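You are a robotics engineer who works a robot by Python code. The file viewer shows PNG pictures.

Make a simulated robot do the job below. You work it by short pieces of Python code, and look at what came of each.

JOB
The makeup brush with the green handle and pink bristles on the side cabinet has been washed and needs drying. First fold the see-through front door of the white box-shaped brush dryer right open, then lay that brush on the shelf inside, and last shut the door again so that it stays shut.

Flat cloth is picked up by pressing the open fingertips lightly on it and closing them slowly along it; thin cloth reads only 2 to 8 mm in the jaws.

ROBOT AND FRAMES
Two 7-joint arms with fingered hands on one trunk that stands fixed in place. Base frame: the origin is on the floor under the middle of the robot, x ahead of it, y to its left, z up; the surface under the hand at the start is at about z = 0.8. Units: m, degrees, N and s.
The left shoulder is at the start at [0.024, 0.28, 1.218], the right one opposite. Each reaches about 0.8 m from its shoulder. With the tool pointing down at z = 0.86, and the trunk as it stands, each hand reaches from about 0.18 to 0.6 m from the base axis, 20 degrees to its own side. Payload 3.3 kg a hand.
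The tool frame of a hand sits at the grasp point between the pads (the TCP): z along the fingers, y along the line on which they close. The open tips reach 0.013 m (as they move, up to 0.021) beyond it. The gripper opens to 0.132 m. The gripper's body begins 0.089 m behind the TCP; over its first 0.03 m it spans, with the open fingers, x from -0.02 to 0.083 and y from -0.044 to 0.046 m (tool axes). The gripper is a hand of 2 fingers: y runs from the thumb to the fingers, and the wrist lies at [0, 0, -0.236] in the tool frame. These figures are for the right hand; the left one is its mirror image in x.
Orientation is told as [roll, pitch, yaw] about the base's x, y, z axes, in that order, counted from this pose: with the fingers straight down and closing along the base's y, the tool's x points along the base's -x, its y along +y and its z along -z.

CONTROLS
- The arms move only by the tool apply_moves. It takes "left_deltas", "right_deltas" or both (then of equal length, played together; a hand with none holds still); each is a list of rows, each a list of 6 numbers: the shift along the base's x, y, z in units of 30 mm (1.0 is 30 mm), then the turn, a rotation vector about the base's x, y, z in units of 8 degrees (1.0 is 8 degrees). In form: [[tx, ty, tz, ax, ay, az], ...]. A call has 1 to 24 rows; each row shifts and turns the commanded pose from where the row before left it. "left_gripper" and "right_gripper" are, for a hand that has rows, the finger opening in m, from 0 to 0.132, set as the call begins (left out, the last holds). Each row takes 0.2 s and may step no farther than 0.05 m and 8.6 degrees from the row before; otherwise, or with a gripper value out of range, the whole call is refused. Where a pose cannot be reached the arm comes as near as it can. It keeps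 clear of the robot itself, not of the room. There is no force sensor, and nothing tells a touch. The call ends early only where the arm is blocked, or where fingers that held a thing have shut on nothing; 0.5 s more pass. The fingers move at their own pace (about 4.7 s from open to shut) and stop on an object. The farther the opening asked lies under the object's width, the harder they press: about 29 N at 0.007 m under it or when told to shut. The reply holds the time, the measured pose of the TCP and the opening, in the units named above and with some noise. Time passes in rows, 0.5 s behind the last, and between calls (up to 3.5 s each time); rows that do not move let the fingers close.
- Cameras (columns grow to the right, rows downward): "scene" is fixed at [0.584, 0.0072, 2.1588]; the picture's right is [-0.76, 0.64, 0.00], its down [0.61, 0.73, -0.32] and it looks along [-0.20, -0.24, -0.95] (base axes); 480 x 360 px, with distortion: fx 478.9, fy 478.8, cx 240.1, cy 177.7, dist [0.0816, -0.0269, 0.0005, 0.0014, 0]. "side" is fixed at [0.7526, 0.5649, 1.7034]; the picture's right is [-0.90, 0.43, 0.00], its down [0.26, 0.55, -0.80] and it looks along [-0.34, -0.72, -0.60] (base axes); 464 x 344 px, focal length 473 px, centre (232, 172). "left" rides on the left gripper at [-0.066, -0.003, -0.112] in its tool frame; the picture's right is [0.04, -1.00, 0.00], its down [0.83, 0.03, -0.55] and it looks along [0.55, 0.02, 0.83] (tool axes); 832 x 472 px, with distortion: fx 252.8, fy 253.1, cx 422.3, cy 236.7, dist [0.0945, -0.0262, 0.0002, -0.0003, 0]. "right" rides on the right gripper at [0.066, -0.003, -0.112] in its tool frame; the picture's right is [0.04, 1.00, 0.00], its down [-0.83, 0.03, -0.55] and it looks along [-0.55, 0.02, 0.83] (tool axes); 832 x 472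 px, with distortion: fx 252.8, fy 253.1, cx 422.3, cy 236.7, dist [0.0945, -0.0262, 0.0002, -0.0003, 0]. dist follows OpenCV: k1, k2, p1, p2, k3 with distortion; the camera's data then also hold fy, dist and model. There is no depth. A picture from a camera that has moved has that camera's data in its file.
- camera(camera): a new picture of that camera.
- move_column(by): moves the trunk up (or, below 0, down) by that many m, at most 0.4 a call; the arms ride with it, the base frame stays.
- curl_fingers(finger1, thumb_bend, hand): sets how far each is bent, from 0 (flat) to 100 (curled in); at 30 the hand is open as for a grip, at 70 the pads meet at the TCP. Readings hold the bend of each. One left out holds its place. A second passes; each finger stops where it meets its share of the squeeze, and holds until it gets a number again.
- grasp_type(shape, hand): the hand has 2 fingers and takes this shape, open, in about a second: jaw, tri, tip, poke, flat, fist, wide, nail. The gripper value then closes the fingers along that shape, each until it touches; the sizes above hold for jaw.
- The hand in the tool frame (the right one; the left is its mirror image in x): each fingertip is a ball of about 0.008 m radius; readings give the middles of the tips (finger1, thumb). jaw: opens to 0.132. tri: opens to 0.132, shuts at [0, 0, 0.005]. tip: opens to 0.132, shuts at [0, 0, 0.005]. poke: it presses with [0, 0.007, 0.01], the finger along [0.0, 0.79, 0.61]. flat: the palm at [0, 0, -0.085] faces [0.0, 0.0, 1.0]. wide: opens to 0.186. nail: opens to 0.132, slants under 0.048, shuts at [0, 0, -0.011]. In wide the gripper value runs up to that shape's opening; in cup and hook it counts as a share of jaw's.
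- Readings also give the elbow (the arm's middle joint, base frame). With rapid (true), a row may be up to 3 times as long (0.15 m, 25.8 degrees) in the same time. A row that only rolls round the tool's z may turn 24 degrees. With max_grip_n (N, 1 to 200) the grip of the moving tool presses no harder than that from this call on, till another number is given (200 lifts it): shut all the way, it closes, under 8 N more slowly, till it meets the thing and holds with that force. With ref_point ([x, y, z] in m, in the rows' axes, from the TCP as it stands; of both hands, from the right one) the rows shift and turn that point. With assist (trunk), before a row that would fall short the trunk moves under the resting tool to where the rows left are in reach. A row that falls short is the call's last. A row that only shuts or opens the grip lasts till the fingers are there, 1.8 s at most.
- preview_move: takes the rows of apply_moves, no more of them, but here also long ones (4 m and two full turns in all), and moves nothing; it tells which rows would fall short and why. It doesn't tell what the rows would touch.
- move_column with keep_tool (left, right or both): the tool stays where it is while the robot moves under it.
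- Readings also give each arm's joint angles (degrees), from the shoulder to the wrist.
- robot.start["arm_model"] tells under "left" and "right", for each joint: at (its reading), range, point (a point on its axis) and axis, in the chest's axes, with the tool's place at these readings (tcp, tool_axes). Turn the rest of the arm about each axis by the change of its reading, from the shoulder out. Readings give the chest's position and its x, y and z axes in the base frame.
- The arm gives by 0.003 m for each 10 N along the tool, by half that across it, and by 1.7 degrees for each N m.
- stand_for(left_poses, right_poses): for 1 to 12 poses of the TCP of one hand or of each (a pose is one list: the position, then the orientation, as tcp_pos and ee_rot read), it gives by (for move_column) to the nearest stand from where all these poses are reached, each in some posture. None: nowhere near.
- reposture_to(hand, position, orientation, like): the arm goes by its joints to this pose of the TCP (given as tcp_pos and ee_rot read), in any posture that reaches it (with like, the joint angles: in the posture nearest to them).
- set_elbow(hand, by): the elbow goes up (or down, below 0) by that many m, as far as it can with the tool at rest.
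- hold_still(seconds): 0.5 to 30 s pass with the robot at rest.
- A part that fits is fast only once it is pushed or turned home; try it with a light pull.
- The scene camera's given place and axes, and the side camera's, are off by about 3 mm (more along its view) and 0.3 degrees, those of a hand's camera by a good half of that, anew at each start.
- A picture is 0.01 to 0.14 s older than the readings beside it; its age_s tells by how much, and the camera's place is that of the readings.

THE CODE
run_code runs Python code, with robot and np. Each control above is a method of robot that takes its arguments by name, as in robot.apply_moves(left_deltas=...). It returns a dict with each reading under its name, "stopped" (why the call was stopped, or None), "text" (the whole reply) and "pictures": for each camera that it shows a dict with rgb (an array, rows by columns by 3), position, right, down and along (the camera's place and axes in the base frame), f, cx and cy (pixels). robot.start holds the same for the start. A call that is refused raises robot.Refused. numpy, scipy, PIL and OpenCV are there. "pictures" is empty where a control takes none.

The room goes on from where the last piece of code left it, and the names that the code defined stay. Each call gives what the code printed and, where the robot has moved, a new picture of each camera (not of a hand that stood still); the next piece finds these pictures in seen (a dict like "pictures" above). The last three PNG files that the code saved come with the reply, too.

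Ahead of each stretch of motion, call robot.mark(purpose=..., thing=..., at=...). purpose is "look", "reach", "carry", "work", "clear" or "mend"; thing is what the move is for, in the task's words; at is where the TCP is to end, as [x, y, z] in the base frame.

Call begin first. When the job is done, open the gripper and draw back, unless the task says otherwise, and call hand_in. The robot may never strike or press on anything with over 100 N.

Request:
begin()

```text
The code runs in /workdir/runs/start0.
clock: 0.0
left_tcp_pos: [0.2808, -0.0415, 1.262]
left_ee_rot: [0.1, 0.2, 0.1]
left_width: 0.1321
left_shape: jaw
left_bend: [30.0, 30.0]
left_fingertips: [[0.0001, 0.0741, 0.0046], [0.0003, -0.0744, 0.0049]]
left_joint angles: [167.0, -20.7, -125.7, 65.0, -33.5, 90.0, -66.6]
left_elbow: [0.1068, 0.1524, 1.4685]
right_tcp_pos: [0.3194, -0.4092, 1.1168]
right_ee_rot: [0.0, 0.0, 0.0]
right_width: 0.1322
right_shape: jaw
right_bend: [30.0, 30.0]
right_fingertips: [[0.0003, 0.0738, 0.0047], [0.0, -0.0748, 0.0046]]
right_joint angles: [-12.4, 139.8, 23.0, 111.6, -69.9, 44.4, 46.6]
right_elbow: [0.1049, -0.4605, 1.4355]
trunk travel left (down, up): [-0.499, 0.262]
chest position: [0.0079, -0.0038, 1.2159]
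chest axes: [[0.9997, 0.0, -0.0224], [0.0, 1.0, 0.0022], [0.0224, -0.0022, 0.9997]]
at 0 s; pictures: scene, right, left, side
```

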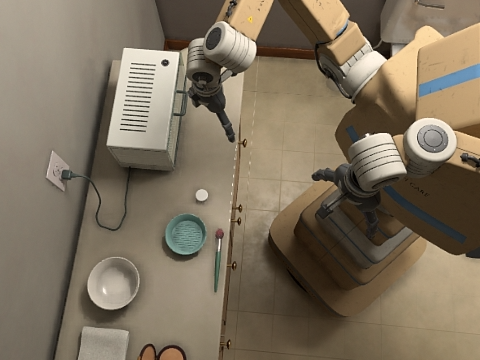

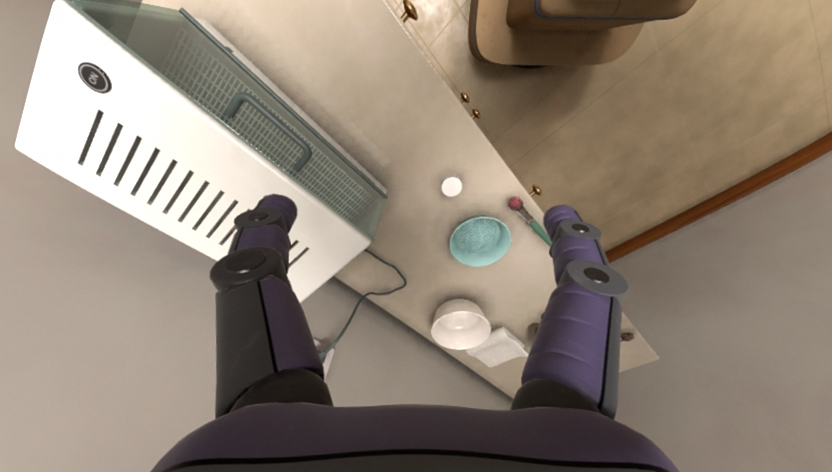

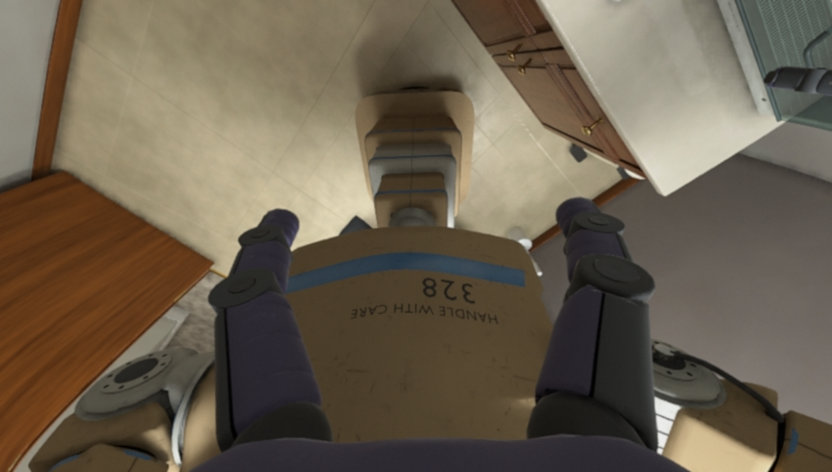

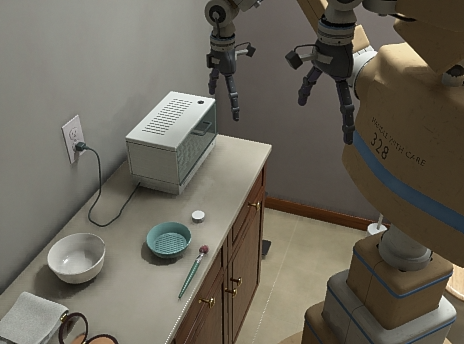

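```python
import cv2, json
from PIL import Image
S=robot.start
print(S.keys())
for k,v in S['pictures'].items():
    print(k,{a:b for a,b in v.items() if a!='rgb'})
print(S['arm_model'])
def crop(p,x0,y0,x1,y1,s,name):
    im=p['rgb'][y0:y1,x0:x1]
    im=cv2.resize(im,None,fx=s,fy=s,interpolation=cv2.INTER_CUBIC)
    Image.fromarray(im).save(name)
P=S['pictures']
crop(P['scene'],90,30,260,310,4,'a.png')
crop(P['side'],100,70,290,310,4,'b.png')
crop(P['right'],0,0,600,330,2,'c.png')
```

```text
dict_keys(['stopped', 'text', 'clock', 'left_tcp_pos', 'left_ee_rot', 'left_width', 'left_shape', 'left_bend', 'left_fingertips', 'left_joint angles', 'left_elbow', 'right_tcp_pos', 'right_ee_rot', 'right_width', 'right_shape', 'right_bend', 'right_fingertips', 'right_joint angles', 'right_elbow', 'trunk travel left (down, up)', 'chest position', 'chest axes', 'pictures', 'arm_model'])
scene {'position': array([0.584 , 0.0072, 2.1588]), 'right': array([-0.7647,  0.6444,  0.    ]), 'down': array([ 0.6112,  0.7253, -0.3167]), 'along': array([-0.2041, -0.2422, -0.9485]), 'f': 478.9, 'cx': 240.1, 'cy': 177.7, 'fy': 478.8, 'dist': array([ 0.0816, -0.0269,  0.0005,  0.0014,  0.    ]), 'model': 'radial', 'age_s': 0.05}
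right {'position': array([ 0.2556, -0.41  ,  1.228 ]), 'right': array([-4.010e-02,  9.992e-01, -7.000e-04]), 'down': array([0.8329, 0.0339, 0.5524]), 'along': array([ 0.552 ,  0.0216, -0.8336]), 'f': 252.8, 'cx': 422.3, 'cy': 236.7, 'fy': 253.1, 'dist': array([ 0.0945, -0.0262,  0.0002, -0.0003,  0.    ]), 'model': 'radial', 'age_s': 0.054}
left {'position': array([ 0.3475, -0.0419,  1.3729]), 'right': array([-0.0417, -0.9992,  0.0011]), 'down': array([-0.8311,  0.0352,  0.555 ]), 'along': array([-0.5545,  0.0222, -0.8319]), 'f': 252.8, 'cx': 422.3, 'cy': 236.7, 'fy': 253.1, 'dist': array([ 0.0945, -0.0262,  0.0002, -0.0003,  0.    ]), 'model': 'radial', 'age_s': 0.046}
side {'position': array([0.7526, 0.5649, 1.7034]), 'right': array([-0.9049,  0.4257,  0.    ]), 'down': array([ 0.2573,  0.5469, -0.7967]), 'along': array([-0.3391, -0.7209, -0.6044]), 'f': 472.6, 'cx': 232.0, 'cy': 172.0, 'age_s': 0.097}
{'left': {'at': [166.98, -20.67, -125.66, 65.04, -33.5, 90.0, -66.56], 'range': [[-66.0, 170.0], [-23.0, 147.0], [-147.0, 147.0], [2.0, 144.0], [-84.0, 84.0], [-115.0, 115.0], [-172.0, 172.0]], 'point': [[0.017, 0.2168, 0.0004], [0.017, 0.2829, 0.0003], [0.0352, 0.2522, 0.08], [0.092, 0.1591, 0.2546], [0.1993, -0.0068, 0.2859], [0.2642, -0.0349, 0.2876], [0.2655, -0.0351, 0.2326]], 'axis': [[0.0, -1.0, 0.0022], [-0.9748, 0.0005, 0.2229], [-0.2085, 0.351, -0.9129], [0.838, 0.5454, 0.0183], [0.0238, -0.003, -0.9997], [0.398, 0.9174, 0.0067], [-0.0238, 0.003, 0.9997]], 'slides': [False, False, False, False, False, False, False], 'tcp': [0.2698, -0.0357, 0.0513], 'tool_axes': [[-0.9997, 0.0002, -0.0238], [0.0003, 1.0, -0.003], [0.0238, -0.003, -0.9997]]}, 'right': {'at': [-12.37, 139.82, 23.03, 111.6, -69.86, 44.43, 46.6], 'range': [[-66.0, 170.0], [-23.0, 147.0], [-147.0, 147.0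], [2.0, 144.0], [-84.0, 84.0], [-115.0, 115.0], [-172.0, 172.0]], 'point': [[0.017, -0.2115, 0.0014], [0.017, -0.2776, 0.0015], [0.0311, -0.3338, 0.0669], [0.0911, -0.4565, 0.2208], [0.2689, -0.3684, 0.1959], [0.3061, -0.4027, 0.1463], [0.3074, -0.4029, 0.0914]], 'axis': [[0.0, -1.0, 0.0022], [-0.9773, 0.0005, 0.2118], [0.1618, -0.6436, 0.7481], [-0.2565, 0.7046, 0.6617], [0.5013, -0.4884, 0.7143], [0.6875, 0.726, 0.0139], [0.0243, -0.0039, -0.9997]], 'slides': [False, False, False, False, False, False, False], 'tcp': [0.3118, -0.4036, -0.0899], 'tool_axes': [[-0.9997, 0.0007, -0.0243], [0.0008, 1.0, -0.0039], [0.0243, -0.0039, -0.9997]]}}
at 0 s; pictures: a.png, b.png, c.png
```

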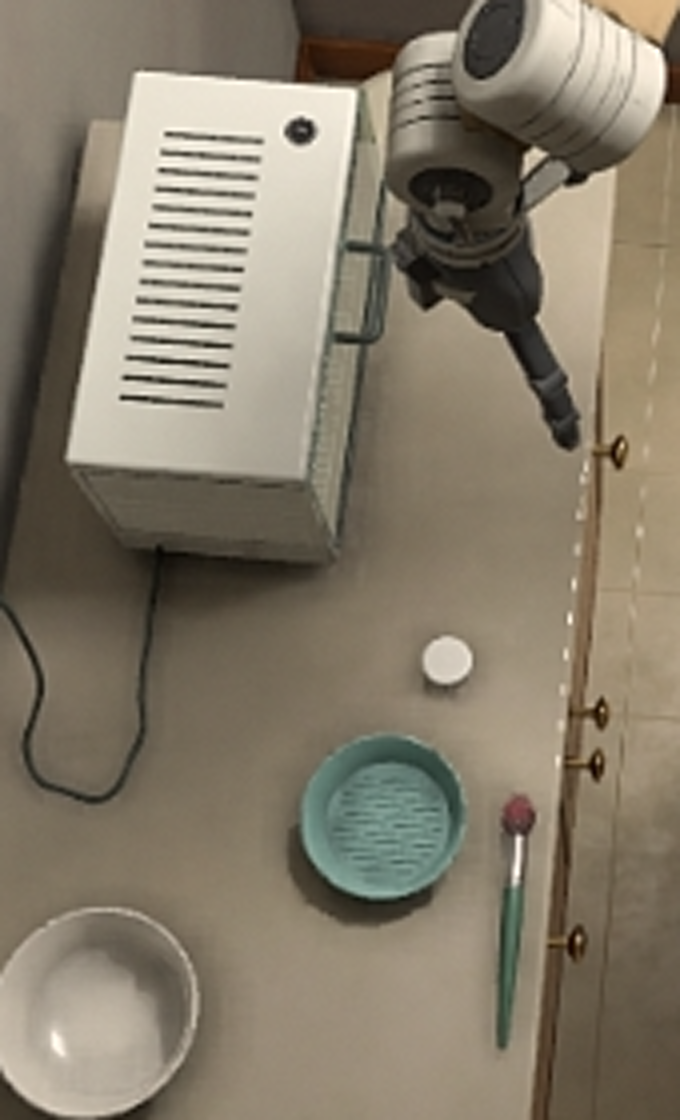

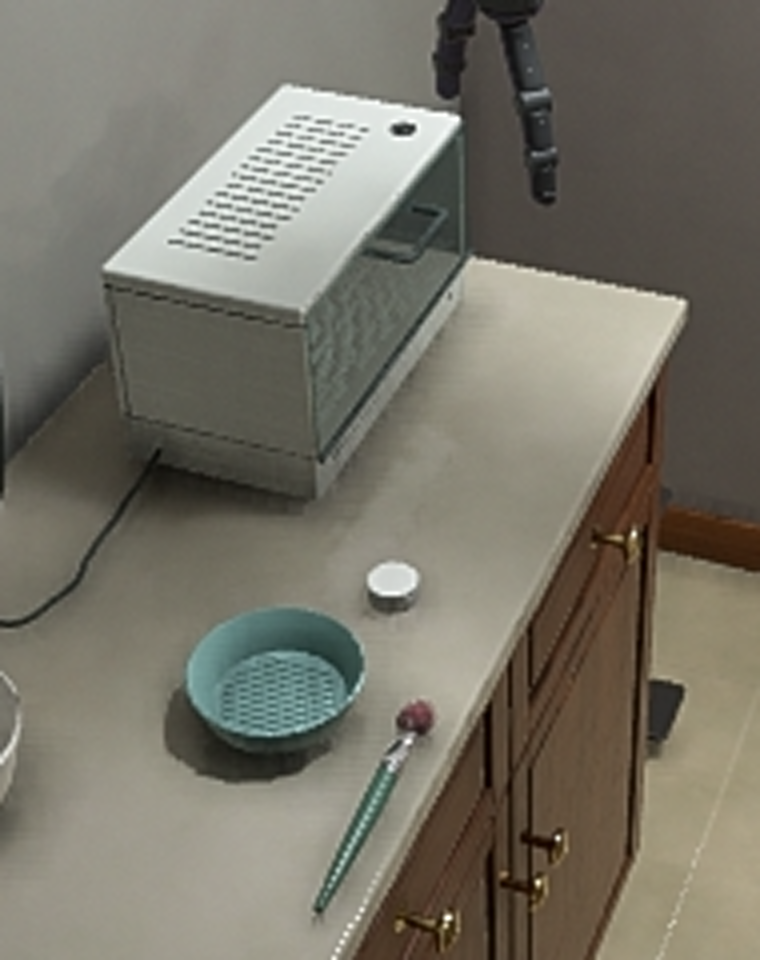

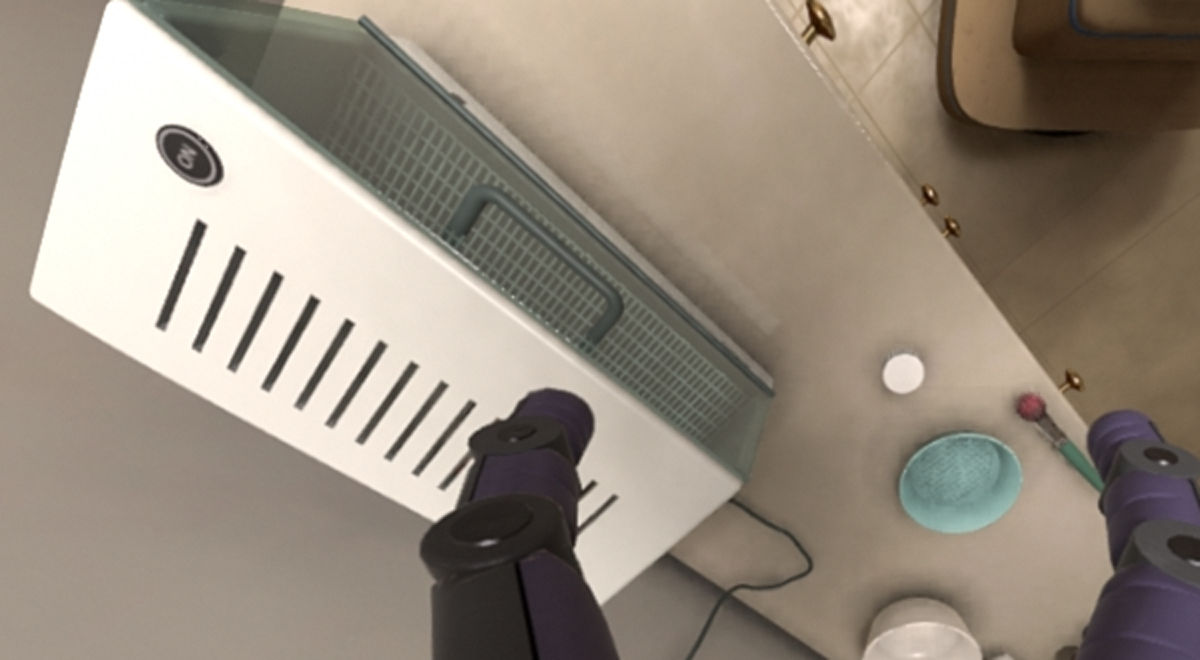

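```python
def K(p):
    return np.array([[p['f'],0,p['cx']],[0,p.get('fy',p['f']),p['cy']],[0,0,1.]]), np.array(p.get('dist',np.zeros(5)),float)
def Rm(p): return np.array([p['right'],p['down'],p['along']],float)
def ray(p,uv):
    k,d=K(p)
    n=cv2.undistortPointsIter(np.array([[uv]],float),k,d,None,None,(3,100,1e-9))[0,0]
    v=Rm(p).T@np.array([n[0],n[1],1.])
    return np.array(p['position'],float),v/np.linalg.norm(v)
def proj(p,X):
    k,d=K(p)
    X=np.atleast_2d(np.array(X,float))
    c=(X-p['position'])@Rm(p).T
    return cv2.projectPoints(c,np.zeros(3),np.zeros(3),k,d)[0][:,0]
def onz(p,uv,z):
    o,v=ray(p,uv); return o+v*(z-o[2])/v[2]
def tri(obs):
    A=np.zeros((3,3));b=np.zeros(3)
    for p,uv in obs:
        o,v=ray(p,uv);M=np.eye(3)-np.outer(v,v);A+=M;b+=M@o
    X=np.linalg.solve(A,b)
    return X,[np.round(proj(p,X)[0]-uv,1) for p,uv in obs]
np.set_printoptions(precision=4,suppress=True)
sc=lambda x,y:(P['scene'],(90+(x+.5)/4-.5,30+(y+.5)/4-.5))
sd=lambda x,y:(P['side'],(100+(x+.5)/4-.5,70+(y+.5)/4-.5))
rt=lambda x,y:(P['right'],((x+.5)/2-.5,(y+.5)/2-.5))
pts={'top near front':[sc(304,478),sd(302,314),rt(742,482)],
'top near back':[sc(67,460),sd(104,270)],
'top far back':[sc(134,72),sd(284,86),rt(30,293)],
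'top far front':[sc(358,90),sd(460,115)],
'button':[sc(300,131),sd(403,129),rt(189,155)],
'bottom near front':[sc(330,562),sd(317,498)],
'hinge near':[sc(336,548),sd(322,460),rt(772,392)],
'cap':[sc(447,659),sd(393,579),rt(903,373)],
'bristle':[sc(518,815),sd(416,717),rt(1031,407)],
'brush end':[sc(502,1047),sd(318,912)],
'ferrule end':[sc(514,886),sd(389,768),rt(1061,443)],
'handle near':[sc(378,338),sd(412,257),rt(617,300)],
'handle far':[sc(385,250),sd(444,213),rt(484,190)],
'corner':[sd(688,298),(P['left'],(663,196))]
}
for k,o in pts.items(): print(k,*tri(o))
crop(P['right'],200,60,340,200,7,'a.png')
crop(P['side'],165,90,230,200,9,'b.png')
crop(P['left'],690,0,832,140,7,'c.png')
```

```text
top near front [ 0.4332 -0.474   0.9736] [array([1. , 3.8]), array([ 1.1, -1.2]), array([-6.8,  0.3])]
top near back [ 0.5413 -0.6023  0.9601] [array([-0.3,  0.1]), array([ 0.3, -0. ])]
top far back [ 0.3367 -0.8036  0.9669] [array([0.1, 3.2]), array([-0.6,  0.1]), array([-15.2,  -5.5])]
top far front [ 0.2175 -0.7017  0.9629] [array([-0.6,  0.2]), array([ 0.5, -0.1])]
button [ 0.276  -0.6886  0.9693] [array([0.2, 3.4]), array([-0.4,  0.2]), array([-18.6,  -8.8])]
bottom near front [ 0.4313 -0.4937  0.7892] [array([-0.1,  0. ]), array([0.1, 0. ])]
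hinge near [ 0.4306 -0.4693  0.8473] [array([1.1, 2.8]), array([ 0.6, -1.1]), array([-4.1, -0. ])]
cap [ 0.4198 -0.3598  0.8198] [array([0.5, 3.1]), array([ 0.8, -1.9]), array([-3.2, -0.7])]
bristle [ 0.452  -0.2403  0.8109] [array([0.4, 2.9]), array([ 1. , -2.1]), array([-2.8, -0.6])]
brush end [ 0.5599 -0.1333  0.7879] [array([-0.9,  0.4]), array([ 1.1, -0.1])]
ferrule end [ 0.4859 -0.204   0.8138] [array([0.2, 2.4]), array([ 0.8, -1.9]), array([-2. , -0.7])]
handle near [ 0.3304 -0.5309  0.9586] [array([0.5, 3.6]), array([ 0.5, -1. ]), array([-8.1, -2.6])]
handle far [ 0.2846 -0.5821  0.9548] [array([0.4, 3.8]), array([ 0.1, -0.6]), array([-12.6,  -6.2])]
corner [ 0.0606 -0.5871  0.8076] [array([0.3, 0.1]), array([ 0.7, -0.3])]
at 0 s; pictures: a.png, b.png, c.png
```

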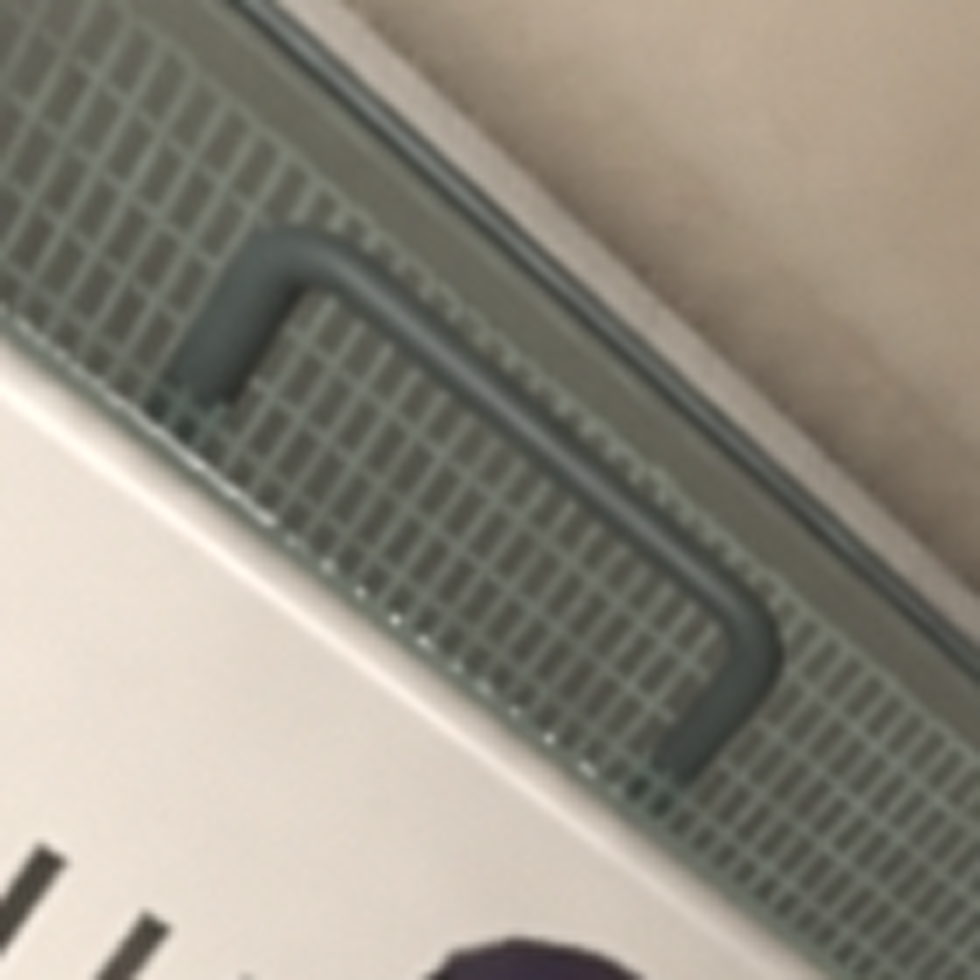

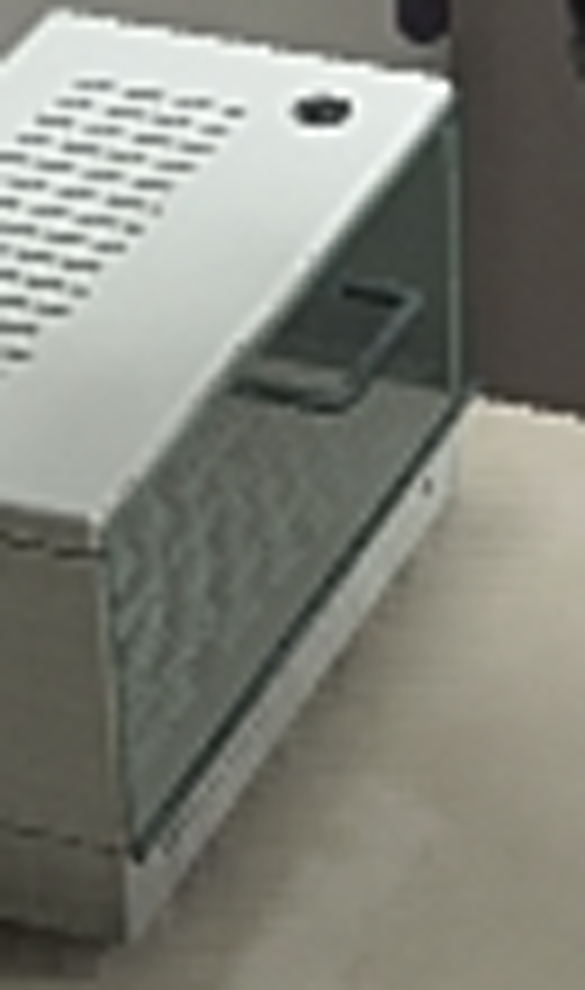

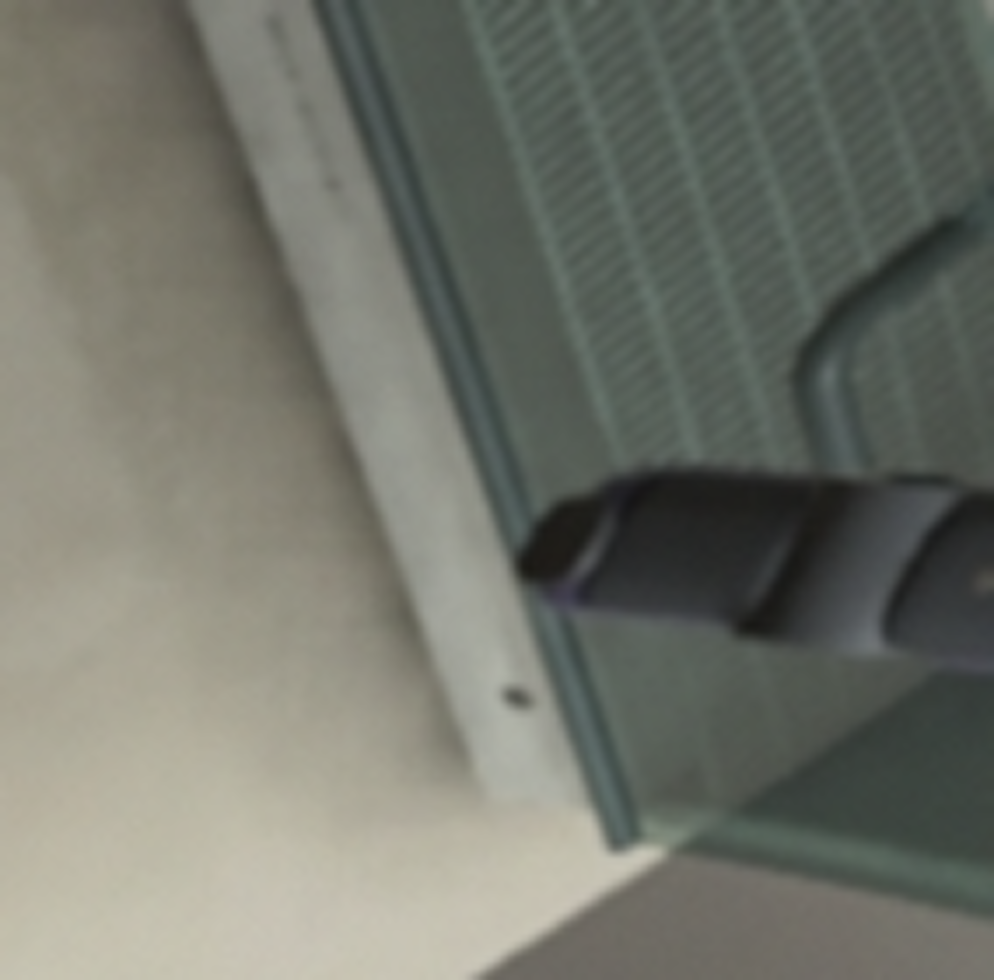

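```python
def snap(cam,n=4):
    ims=[]
    for i in range(n):
        r=robot.camera(camera=cam); p=r['pictures'][cam]; ims.append(p['rgb'].astype(float))
    p=dict(p); p['rgb']=np.mean(ims,0).round().astype(np.uint8); return p
P0={c:snap(c) for c in ['scene','side','left','right']}
for c in P0: print(c,P0[c]['position'],P0[c]['along'])
def gcrop(p,x0,y0,x1,y1,s,name,step=10,marks=None,gamma=1.0):
    im=p['rgb'][y0:y1,x0:x1]
    im=(255*(im/255.)**gamma).astype(np.uint8)
    im=cv2.resize(im,None,fx=s,fy=s,interpolation=cv2.INTER_CUBIC).copy()
    for x in range((x0//step+1)*step,x1,step):
        X=int((x-x0+.5)*s); cv2.line(im,(X,0),(X,8),(255,255,0),1); cv2.putText(im,str(x),(X-12,20),0,0.38,(255,255,0),1)
    for y in range((y0//step+1)*step,y1,step):
        Y=int((y-y0+.5)*s); cv2.line(im,(0,Y),(8,Y),(255,255,0),1); cv2.putText(im,str(y),(10,Y+4),0,0.38,(255,255,0),1)
    if marks is not None:
        for u,v in marks:
            if np.isfinite(u) and abs(u)<1e4 and abs(v)<1e4: cv2.circle(im,(int((u-x0+.5)*s),int((v-y0+.5)*s)),2,(255,0,0),-1)
    Image.fromarray(im).save(name)
from scipy.spatial.transform import Rotation as Ro
R0=np.diag([-1.,1,-1])
def Rtool(rpy): return Ro.from_euler('xyz',rpy,degrees=True).as_matrix()@R0
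def tips(r,h):
    return np.array(r[h+'_tcp_pos'])+np.array(r[h+'_fingertips'])@Rtool(r[h+'_ee_rot']).T
T=np.vstack([tips(S,'right'),tips(S,'left')]);print(T)
gcrop(P0['side'],190,60,370,160,6,'a.png',marks=proj(P0['side'],T),gamma=.7)
gcrop(P0['scene'],180,80,390,250,5,'b.png',marks=proj(P0['scene'],T),gamma=.7)
gcrop(P0['left'],480,0,832,260,3,'c.png',step=20,marks=proj(P0['left'],T),gamma=.8)
```

```text
scene [0.584  0.0072 2.1588] [-0.2041 -0.2422 -0.9485]
side [0.7526 0.5649 1.7034] [-0.3391 -0.7209 -0.6044]
left [ 0.3475 -0.0419  1.3729] [-0.5545  0.0222 -0.8319]
right [ 0.2556 -0.41    1.228 ] [ 0.552   0.0216 -0.8336]
[[ 0.3191 -0.3354  1.1121]
 [ 0.3194 -0.484   1.1122]
 [ 0.2806  0.0326  1.2575]
 [ 0.2806 -0.1159  1.257 ]]
at 0 s; pictures: a.png, b.png, c.png
```

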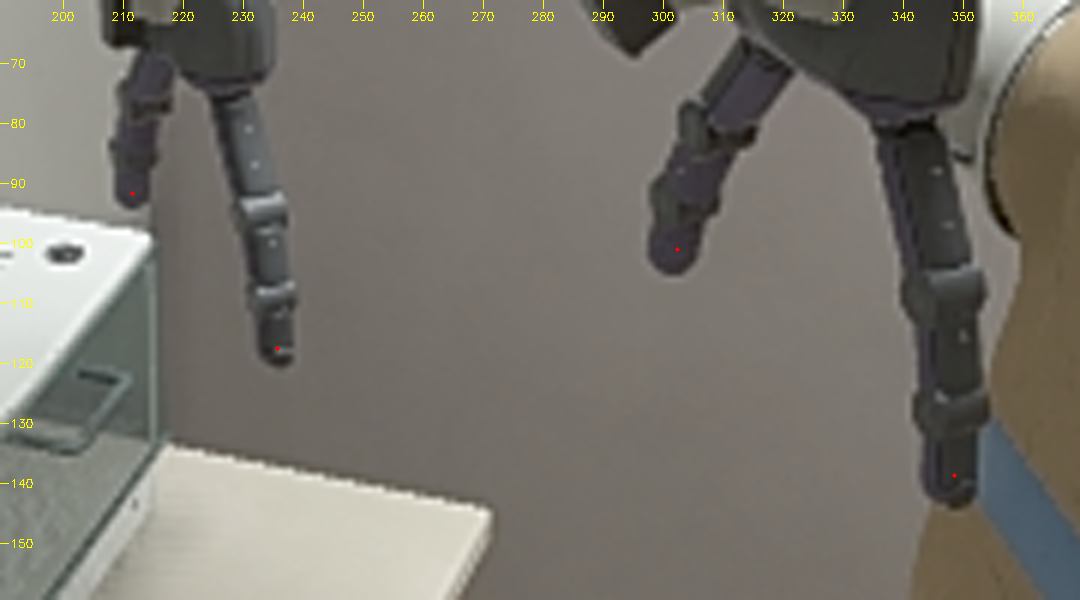

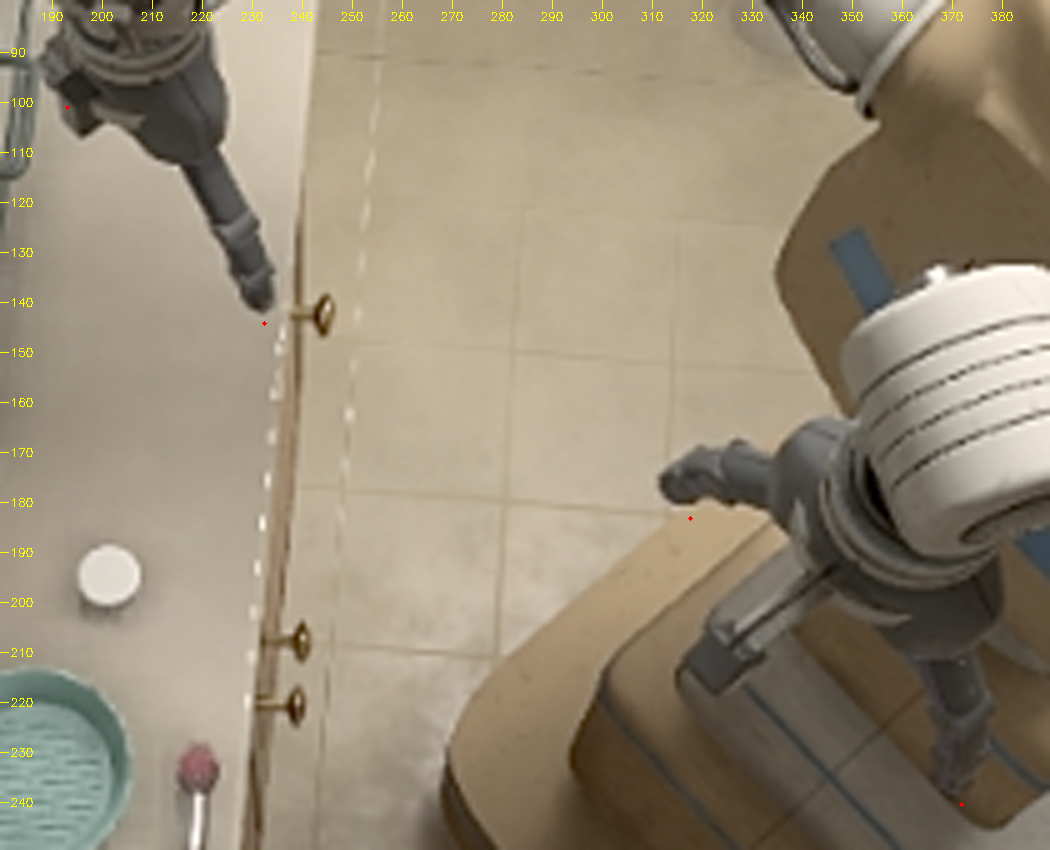

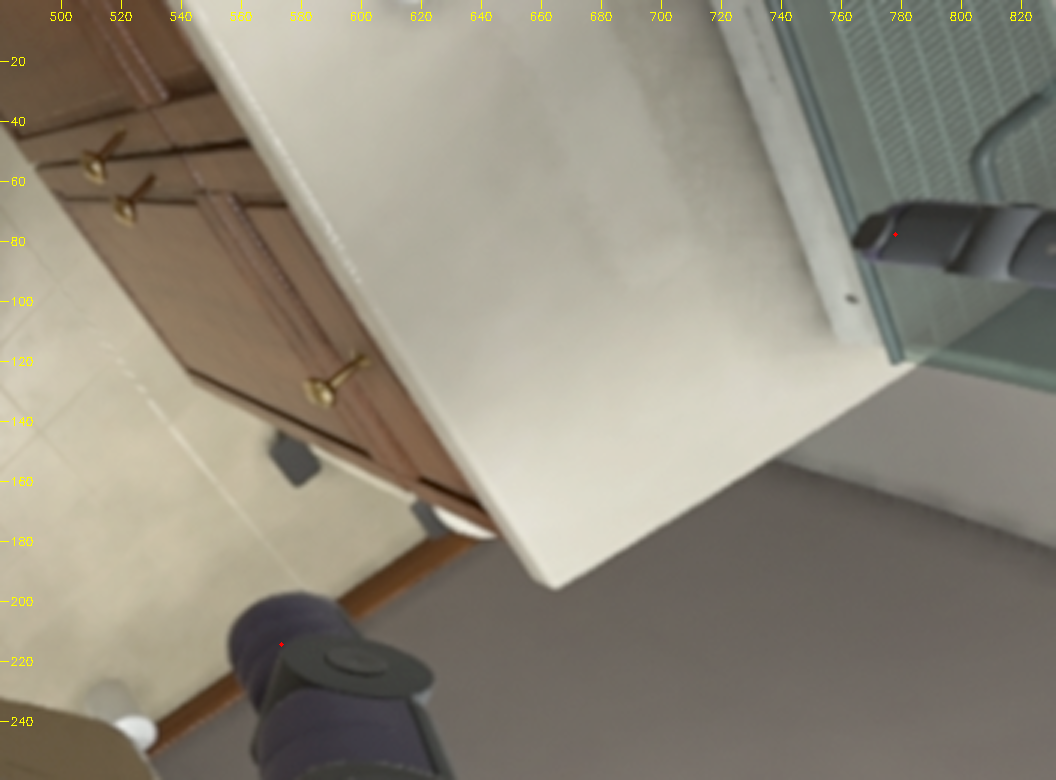

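```python
gcrop(P0['right'],0,0,400,320,3,'a.png',step=20)
gcrop(P0['side'],115,80,230,205,8,'b.png')
gcrop(P0['scene'],95,40,200,180,8,'c.png')
```

```text
at 0 s; pictures: a.png, b.png, c.png
```

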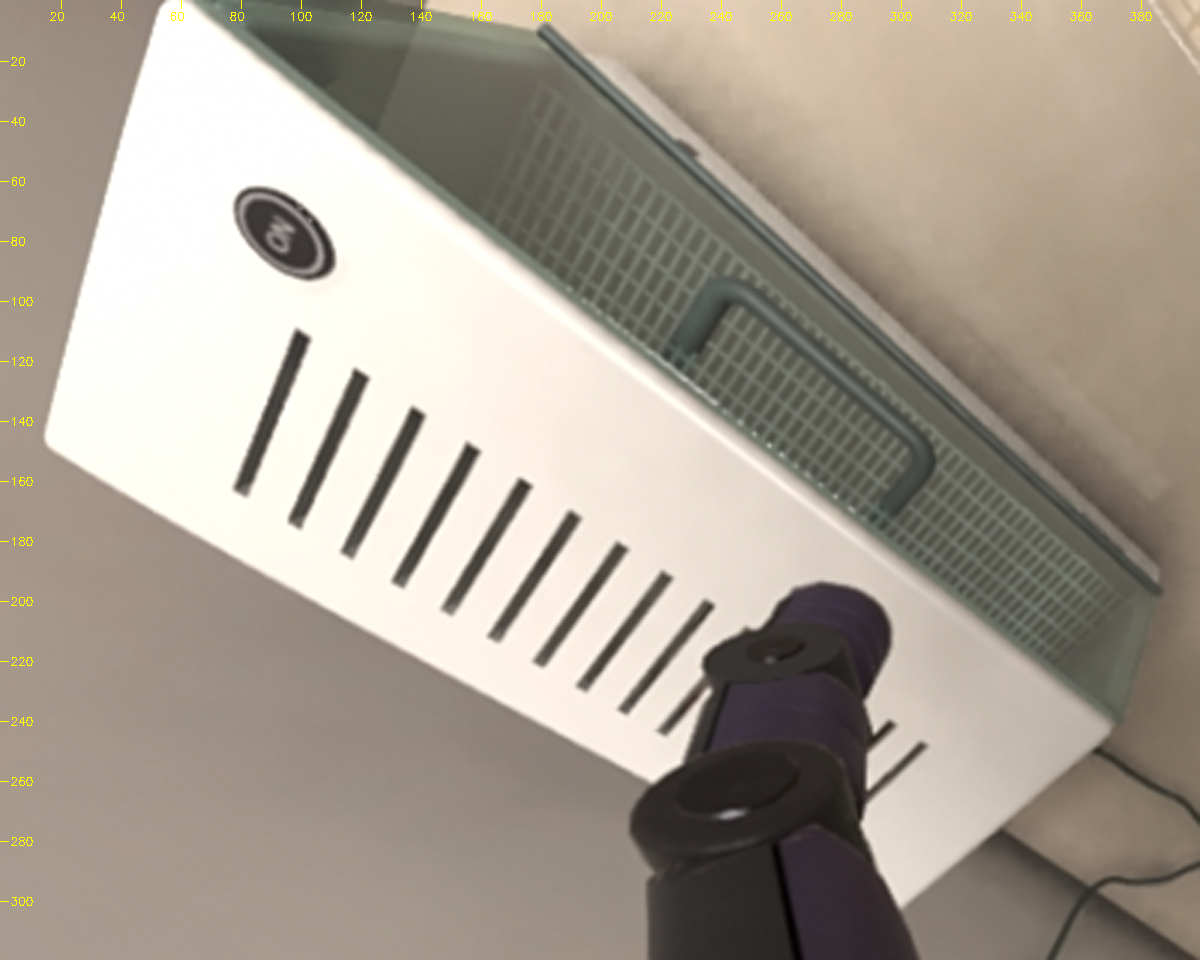

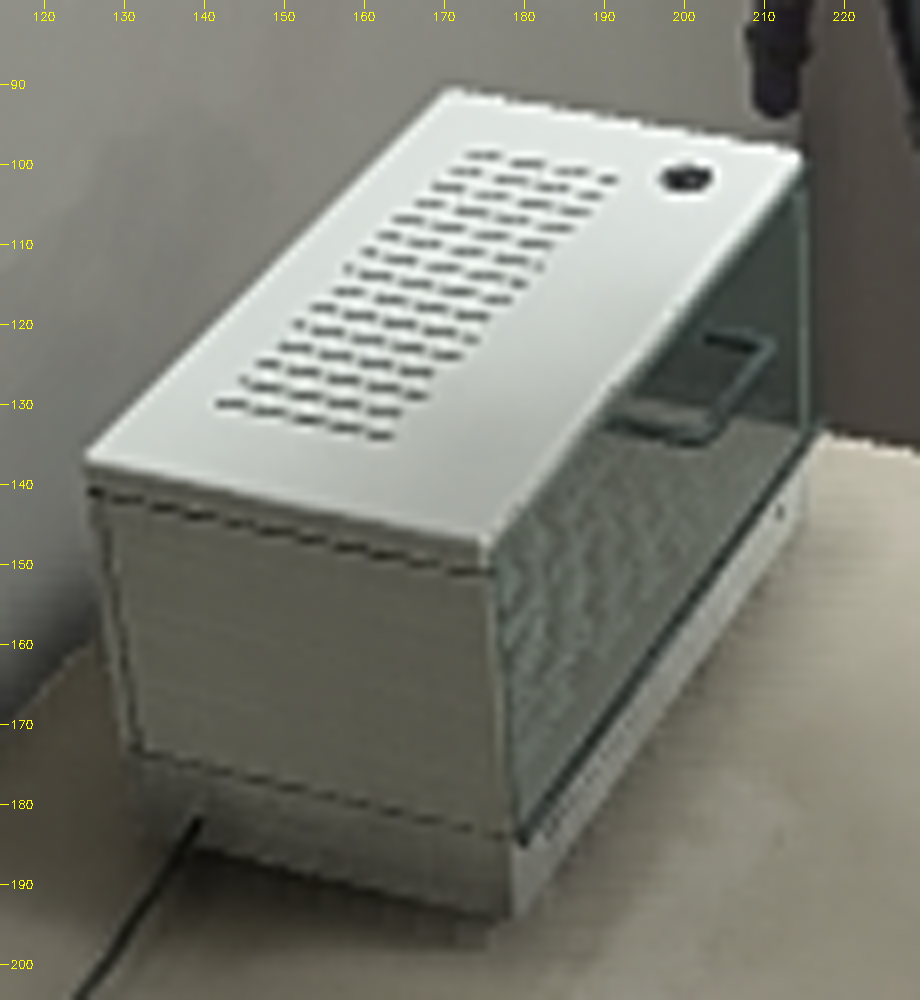

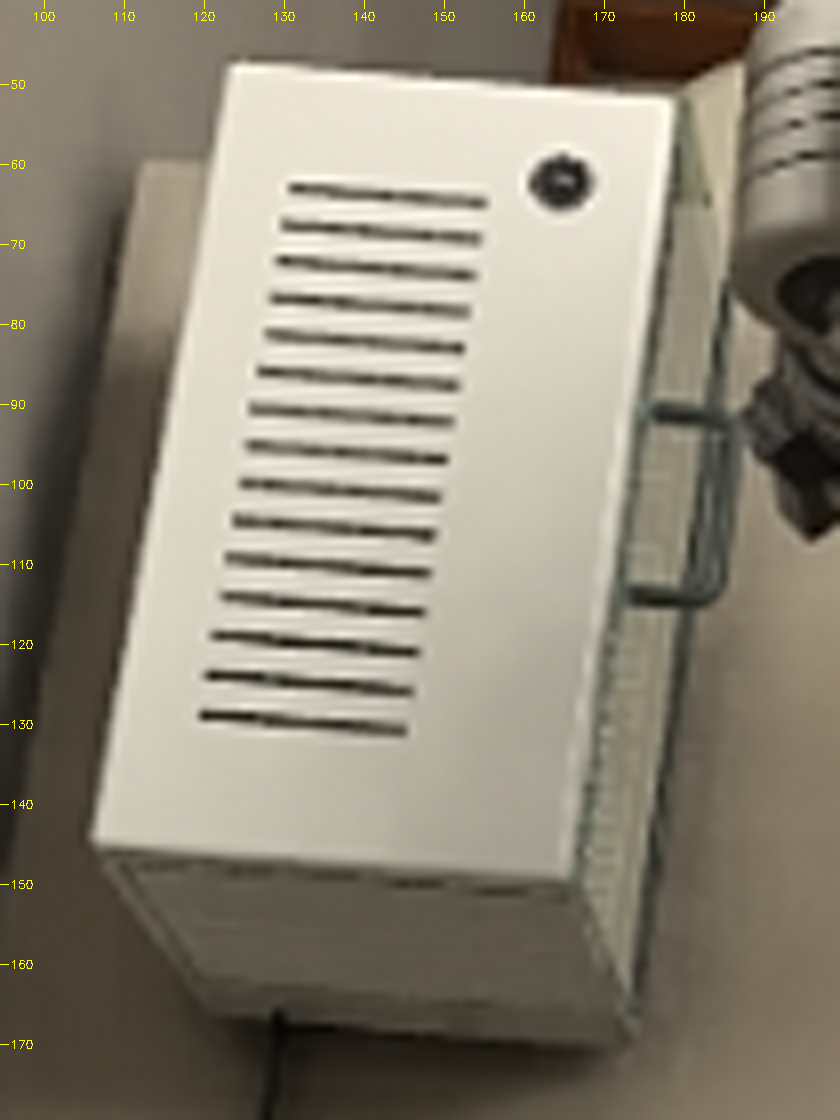

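```python
from scipy.optimize import least_squares
def c2(x0,y0,s): return lambda x,y:(x0+x/s-.5,y0+y/s-.5)
r_=c2(0,0,3); d_=c2(115,80,8); s_=c2(95,40,8); l_=c2(480,0,3)
OBS={
'button':dict(right=r_(284,233),side=d_(686,177),scene=s_(561,182)),
'slot1f':dict(right=r_(303,333),scene=s_(488,203),side=d_(618,179)),
'slot1b':dict(right=r_(240,493),scene=s_(288,188)),
'slot15f':dict(right=r_(925,744),scene=s_(407,731),side=d_(395,437)),
'slot8f':dict(right=r_(668,574),scene=s_(441,498)),
'slot8b':dict(right=r_(582,690),scene=s_(238,483)),
'tfb':dict(right=r_(42,442),scene=s_(228,62),side=d_(447,88)),
'tnf':dict(right=r_(1113,724),scene=s_(566,876),side=d_(487,544)),
'tnb':dict(scene=s_(91,842),side=d_(84,458)),
'tff':dict(scene=s_(675,98),side=d_(803,151)),
'hingeN':dict(right=r_(1160,593),side=d_(521,842),scene=s_(633,1025)),
'hingeF':dict(right=r_(541,30),side=d_(817,427),left=l_(897,362)),
'led':dict(side=d_(780,511),left=l_(851,298),right=r_(686,149)),
'hrootN':dict(right=r_(888,510),side=d_(607,423),scene=s_(626,594),left=l_(1046,97)),
'hrootF':dict(right=r_(683,347),side=d_(704,338),scene=s_(650,411)),
'hcornN':dict(right=r_(926,457),side=d_(704,437),scene=s_(712,594),left=l_(982,155)),
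'hcornF':dict(right=r_(728,289),side=d_(768,348),scene=s_(730,421)),
'knob1':dict(scene=(244.3,142.5),side=sd(631,543)[1],left=(586,130),right=(409.5,10)),
'knob2':dict(scene=(239.8,207.7),side=sd(557,846)[1],left=(521.5,69.5),right=(465,97)),
'knob3':dict(scene=(238.8,220.7),side=sd(537,889)[1],left=(511,55.5),right=(476,113)),
'knob4':dict(scene=sc(576,943)[1],side=sd(447,929)[1],right=(536.5,190)),
'cap':dict(scene=(201.3,194.5),side=sd(393,579)[1],right=rt(903,373)[1]),
'bristle':dict(scene=sc(518,815)[1],side=sd(416,717)[1],right=rt(1031,407)[1]),
'bend':dict(scene=sc(502,1047)[1],side=sd(318,912)[1]),
'ferr':dict(scene=sc(514,886)[1],side=sd(389,768)[1],right=rt(1061,443)[1]),
'corner':dict(side=(271.5,144.5),left=l_(556,588)),
'botNF':dict(scene=s_(622,1050),side=d_(514,921)),
}
CTRL=[('side',T[0],(235.3,117.3)),('side',T[1],(211.3,91.3)),('side',T[3],(301.8,100.7)),('side',T[2],(347.8,139)),
('scene',T[0],(231,138.5)),('scene',T[3],(315.5,176.3)),('scene',T[2],(370,234.5))]
cams=['scene','side','left','right']
def adj(p,d):
    q=dict(p); R=Ro.from_rotvec(d[3:]).as_matrix()
    q['position']=p['position']+d[:3]
    for k in('right','down','along'): q[k]=R@p[k]
    return q
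names=list(OBS)
x0=np.concatenate([np.zeros(24)]+[tri([(P0[c],uv) for c,uv in OBS[n].items()])[0] for n in names])
def res(x):
    C={c:adj(P0[c],x[6*i:6*i+6]) for i,c in enumerate(cams)}
    r=[]
    for i,c in enumerate(cams):
        k=1 if i<2 else .55
        r+=list(x[6*i:6*i+3]/(.004*k))+list(x[6*i+3:6*i+6]/np.radians(.3*k))
    for j,n in enumerate(names):
        for c,uv in OBS[n].items(): r+=list((proj(C[c],x[24+3*j:27+3*j])[0]-uv)/(.5 if c in('scene','side') else .9))
    for c,X,uv in CTRL: r+=list((proj(C[c],X)[0]-uv)/1.)
    return np.array(r)
sol=least_squares(res,x0,loss='soft_l1');x=sol.x
C0={c:adj(P0[c],x[6*i:6*i+6]) for i,c in enumerate(cams)}
DC={c:x[6*i:6*i+6] for i,c in enumerate(cams)}
for i,c in enumerate(cams): print(c,x[6*i:6*i+3],np.degrees(x[6*i+3:6*i+6]))
X={n:x[24+3*j:27+3*j] for j,n in enumerate(names)}
for n in names: print(n,X[n],{c:np.round(proj(C0[c],X[n])[0]-uv,1).tolist() for c,uv in OBS[n].items()})
```

```text
scene [ 0.      0.0038 -0.0031] [ 0.3945 -0.3006 -0.0557]
side [-0.0004  0.0019  0.001 ] [0.1134 0.1254 0.1107]
left [ 0.0004  0.0004 -0.001 ] [0.0745 0.0447 0.0408]
right [-0.0019 -0.0003  0.0042] [-0.0108 -0.0374 -0.0702]
button [ 0.2794 -0.6754  0.976 ] {'right': [-0.2, 0.0], 'side': [-0.0, 0.1], 'scene': [0.1, 0.1]}
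slot1f [ 0.3044 -0.6849  0.9766] {'right': [-0.1, -0.0], 'scene': [-0.1, 0.2], 'side': [0.0, -0.0]}
slot1b [ 0.3535 -0.7348  0.9753] {'right': [-0.0, -0.0], 'scene': [-0.0, 0.1]}
slot15f [ 0.4449 -0.5439  0.976 ] {'right': [0.0, -0.1], 'scene': [0.1, 0.0], 'side': [-0.2, -0.1]}
slot8f [ 0.377 -0.618  0.971] {'right': [0.6, 0.0], 'scene': [-0.1, -4.0]}
slot8b [ 0.4264 -0.6661  0.9726] {'right': [0.6, 0.1], 'scene': [-0.1, -4.1]}
tfb [ 0.3394 -0.7893  0.9742] {'right': [-0.1, 0.1], 'scene': [0.0, 0.1], 'side': [0.0, 0.2]}
tnf [ 0.4357 -0.4695  0.9724] {'right': [-1.2, 0.6], 'scene': [0.3, 0.2], 'side': [0.2, 0.2]}
tnb [ 0.5478 -0.5799  0.9736] {'scene': [0.1, -0.0], 'side': [-0.1, 0.0]}
tff [ 0.2282 -0.677   0.9756] {'scene': [-0.0, 0.0], 'side': [0.0, -0.0]}
hingeN [ 0.4349 -0.4631  0.8452] {'right': [0.3, 0.4], 'side': [0.0, 0.3], 'scene': [-0.0, -0.9]}
hingeF [ 0.2226 -0.6796  0.8427] {'right': [-0.2, 0.1], 'side': [0.3, -0.2], 'left': [-0.4, -0.7]}
led [ 0.2545 -0.6508  0.8255] {'side': [-0.3, 0.1], 'left': [0.2, 0.4], 'right': [0.3, -0.2]}
hrootN [ 0.3554 -0.5459  0.9563] {'right': [-0.7, 0.8], 'side': [2.7, 0.1], 'scene': [-0.1, 0.2], 'left': [-0.3, -0.0]}
hrootF [ 0.3055 -0.5968  0.953 ] {'right': [-0.0, -0.3], 'side': [-0.2, -0.2], 'scene': [-0.0, 0.3]}
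hcornN [ 0.3333 -0.5264  0.9573] {'right': [0.2, -1.1], 'side': [0.0, -0.4], 'scene': [-0.1, 0.2], 'left': [0.1, -0.6]}
hcornF [ 0.2877 -0.5748  0.9563] {'right': [0.1, -0.4], 'side': [-0.1, -0.3], 'scene': [-0.2, 0.3]}
knob1 [ 0.1912 -0.4325  0.7006] {'scene': [-0.1, 0.2], 'side': [0.1, 0.2], 'left': [1.0, 0.4], 'right': [0.2, -0.1]}
knob2 [ 0.3156 -0.3072  0.531 ] {'scene': [0.0, 0.1], 'side': [-0.0, -0.1], 'left': [-0.2, 0.4], 'right': [-0.4, 0.3]}
knob3 [ 0.3479 -0.2745  0.5319] {'scene': [-0.0, -0.1], 'side': [0.1, 0.1], 'left': [0.1, -0.0], 'right': [0.0, 0.3]}
knob4 [ 0.4726 -0.1498  0.7003] {'scene': [0.1, 0.0], 'side': [-0.1, -0.0], 'right': [0.0, -0.1]}
cap [ 0.4228 -0.354   0.8163] {'scene': [-0.0, 0.0], 'side': [0.1, 0.0], 'right': [-0.1, 0.1]}
bristle [ 0.4551 -0.2334  0.8086] {'scene': [-0.0, 0.1], 'side': [0.2, -0.0], 'right': [-0.3, 0.2]}
bend [ 0.5649 -0.1172  0.8055] {'scene': [-0.1, 0.0], 'side': [0.1, -0.0]}
ferr [ 0.489  -0.1968  0.8123] {'scene': [-0.1, -0.3], 'side': [-0.1, 0.2], 'right': [0.5, -0.1]}
corner [ 0.0585 -0.5923  0.8018] {'side': [-0.2, -0.1], 'left': [-0.3, 0.2]}
botNF [ 0.44   -0.4691  0.8062] {'scene': [0.5, -0.1], 'side': [-0.6, 0.0]}
at 0 s; pictures: none, as the robot has not moved
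```

```python
OBS['slot8f']['scene']=s_(448,460);OBS['slot8b']['scene']=s_(245,446);del OBS['hrootN']['side']
sol=least_squares(res,x,loss='soft_l1');x=sol.x
C0={c:adj(P0[c],x[6*i:6*i+6]) for i,c in enumerate(cams)}
DC={c:x[6*i:6*i+6] for i,c in enumerate(cams)}
for i,c in enumerate(cams): print(c,x[6*i:6*i+3],np.degrees(x[6*i+3:6*i+6]))
X={n:x[24+3*j:27+3*j] for j,n in enumerate(names)}
U=np.array([1,1,0])/2**.5; N=np.array([-1,1,0])/2**.5; Z=np.array([0,0,1.])
B=np.array([U,N,Z])
def W(u,n,z): return B.T@np.array([u,n,z])
for n in names: print(n,B@X[n])
def line_u(obs):
    A=[];b=[]
    for p,uv in obs:
        o,v=ray(p,uv);o=B@o;v=B@v
        m=np.array([v[2],-v[1]]);m/=np.linalg.norm(m);A.append(m);b.append(m@o[1:])
    A=np.array(A);b=np.array(b);s=np.linalg.lstsq(A,b,rcond=None)[0];return s,A@s-b
print('shelf front',line_u([(C0['right'],r_(545,88)),(C0['right'],r_(1125,600)),(C0['left'],l_(835,20)),(C0['left'],l_(892,190))]))
print('hinge',line_u([(C0['right'],r_(545,33)),(C0['right'],r_(1158,590)),(C0['left'],l_(776,8)),(C0['left'],l_(895,355))]))
print('bar',line_u([(C0['right'],r_(770,310)),(C0['right'],r_(900,422)),(C0['left'],l_(988,190))]))
gcrop(C0['right'],490,180,570,260,10,'a.png')
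gcrop(C0['scene'],195,220,245,300,12,'b.png')
gcrop(C0['side'],165,235,225,310,12,'c.png')
```

```text
scene [ 0.0002  0.0042 -0.0037] [ 0.3844 -0.2837 -0.0408]
side [-0.0002  0.0021  0.0009] [0.1096 0.1463 0.1195]
left [ 0.0002  0.0004 -0.0011] [0.0704 0.042  0.0354]
right [-0.0021 -0.0005  0.0044] [ 0.0016 -0.0492 -0.0714]
button [-0.2802 -0.6752  0.9761]
slot1f [-0.2693 -0.6995  0.9766]
slot1b [-0.2697 -0.7694  0.9756]
slot15f [-0.07   -0.6992  0.976 ]
slot8f [-0.1699 -0.6995  0.9761]
slot8b [-0.1693 -0.7689  0.9762]
tfb [-0.3182 -0.798   0.9743]
tnf [-0.0238 -0.64    0.9725]
tnb [-0.0223 -0.7971  0.9739]
tff [-0.3169 -0.6399  0.976 ]
hingeN [-0.02   -0.635   0.8452]
hingeF [-0.3234 -0.638   0.8426]
led [-0.2804 -0.6401  0.8254]
hrootN [-0.1347 -0.6366  0.9567]
hrootF [-0.2062 -0.6381  0.953 ]
hcornN [-0.1367 -0.6079  0.9572]
hcornF [-0.2032 -0.61    0.9562]
knob1 [-0.1707 -0.4409  0.7007]
knob2 [ 0.0059 -0.4403  0.5312]
knob3 [ 0.0518 -0.44    0.5321]
knob4 [ 0.2283 -0.44    0.7005]
cap [ 0.0486 -0.5492  0.8164]
bristle [ 0.1568 -0.4867  0.8087]
bend [ 0.3165 -0.4822  0.8056]
ferr [ 0.2066 -0.4848  0.8124]
corner [-0.3773 -0.46    0.8021]
botNF [-0.0205 -0.6427  0.8064]
shelf front (array([-0.6455,  0.8603]), array([-0.0003,  0.0003,  0.0002, -0.0002]))
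hinge (array([-0.6334,  0.8499]), array([-0.0009,  0.0009, -0.0001,  0.0001]))
bar (array([-0.6045,  0.9595]), array([-0.0001,  0.0001,  0.    ]))
at 0 s; pictures: a.png, b.png, c.png
```

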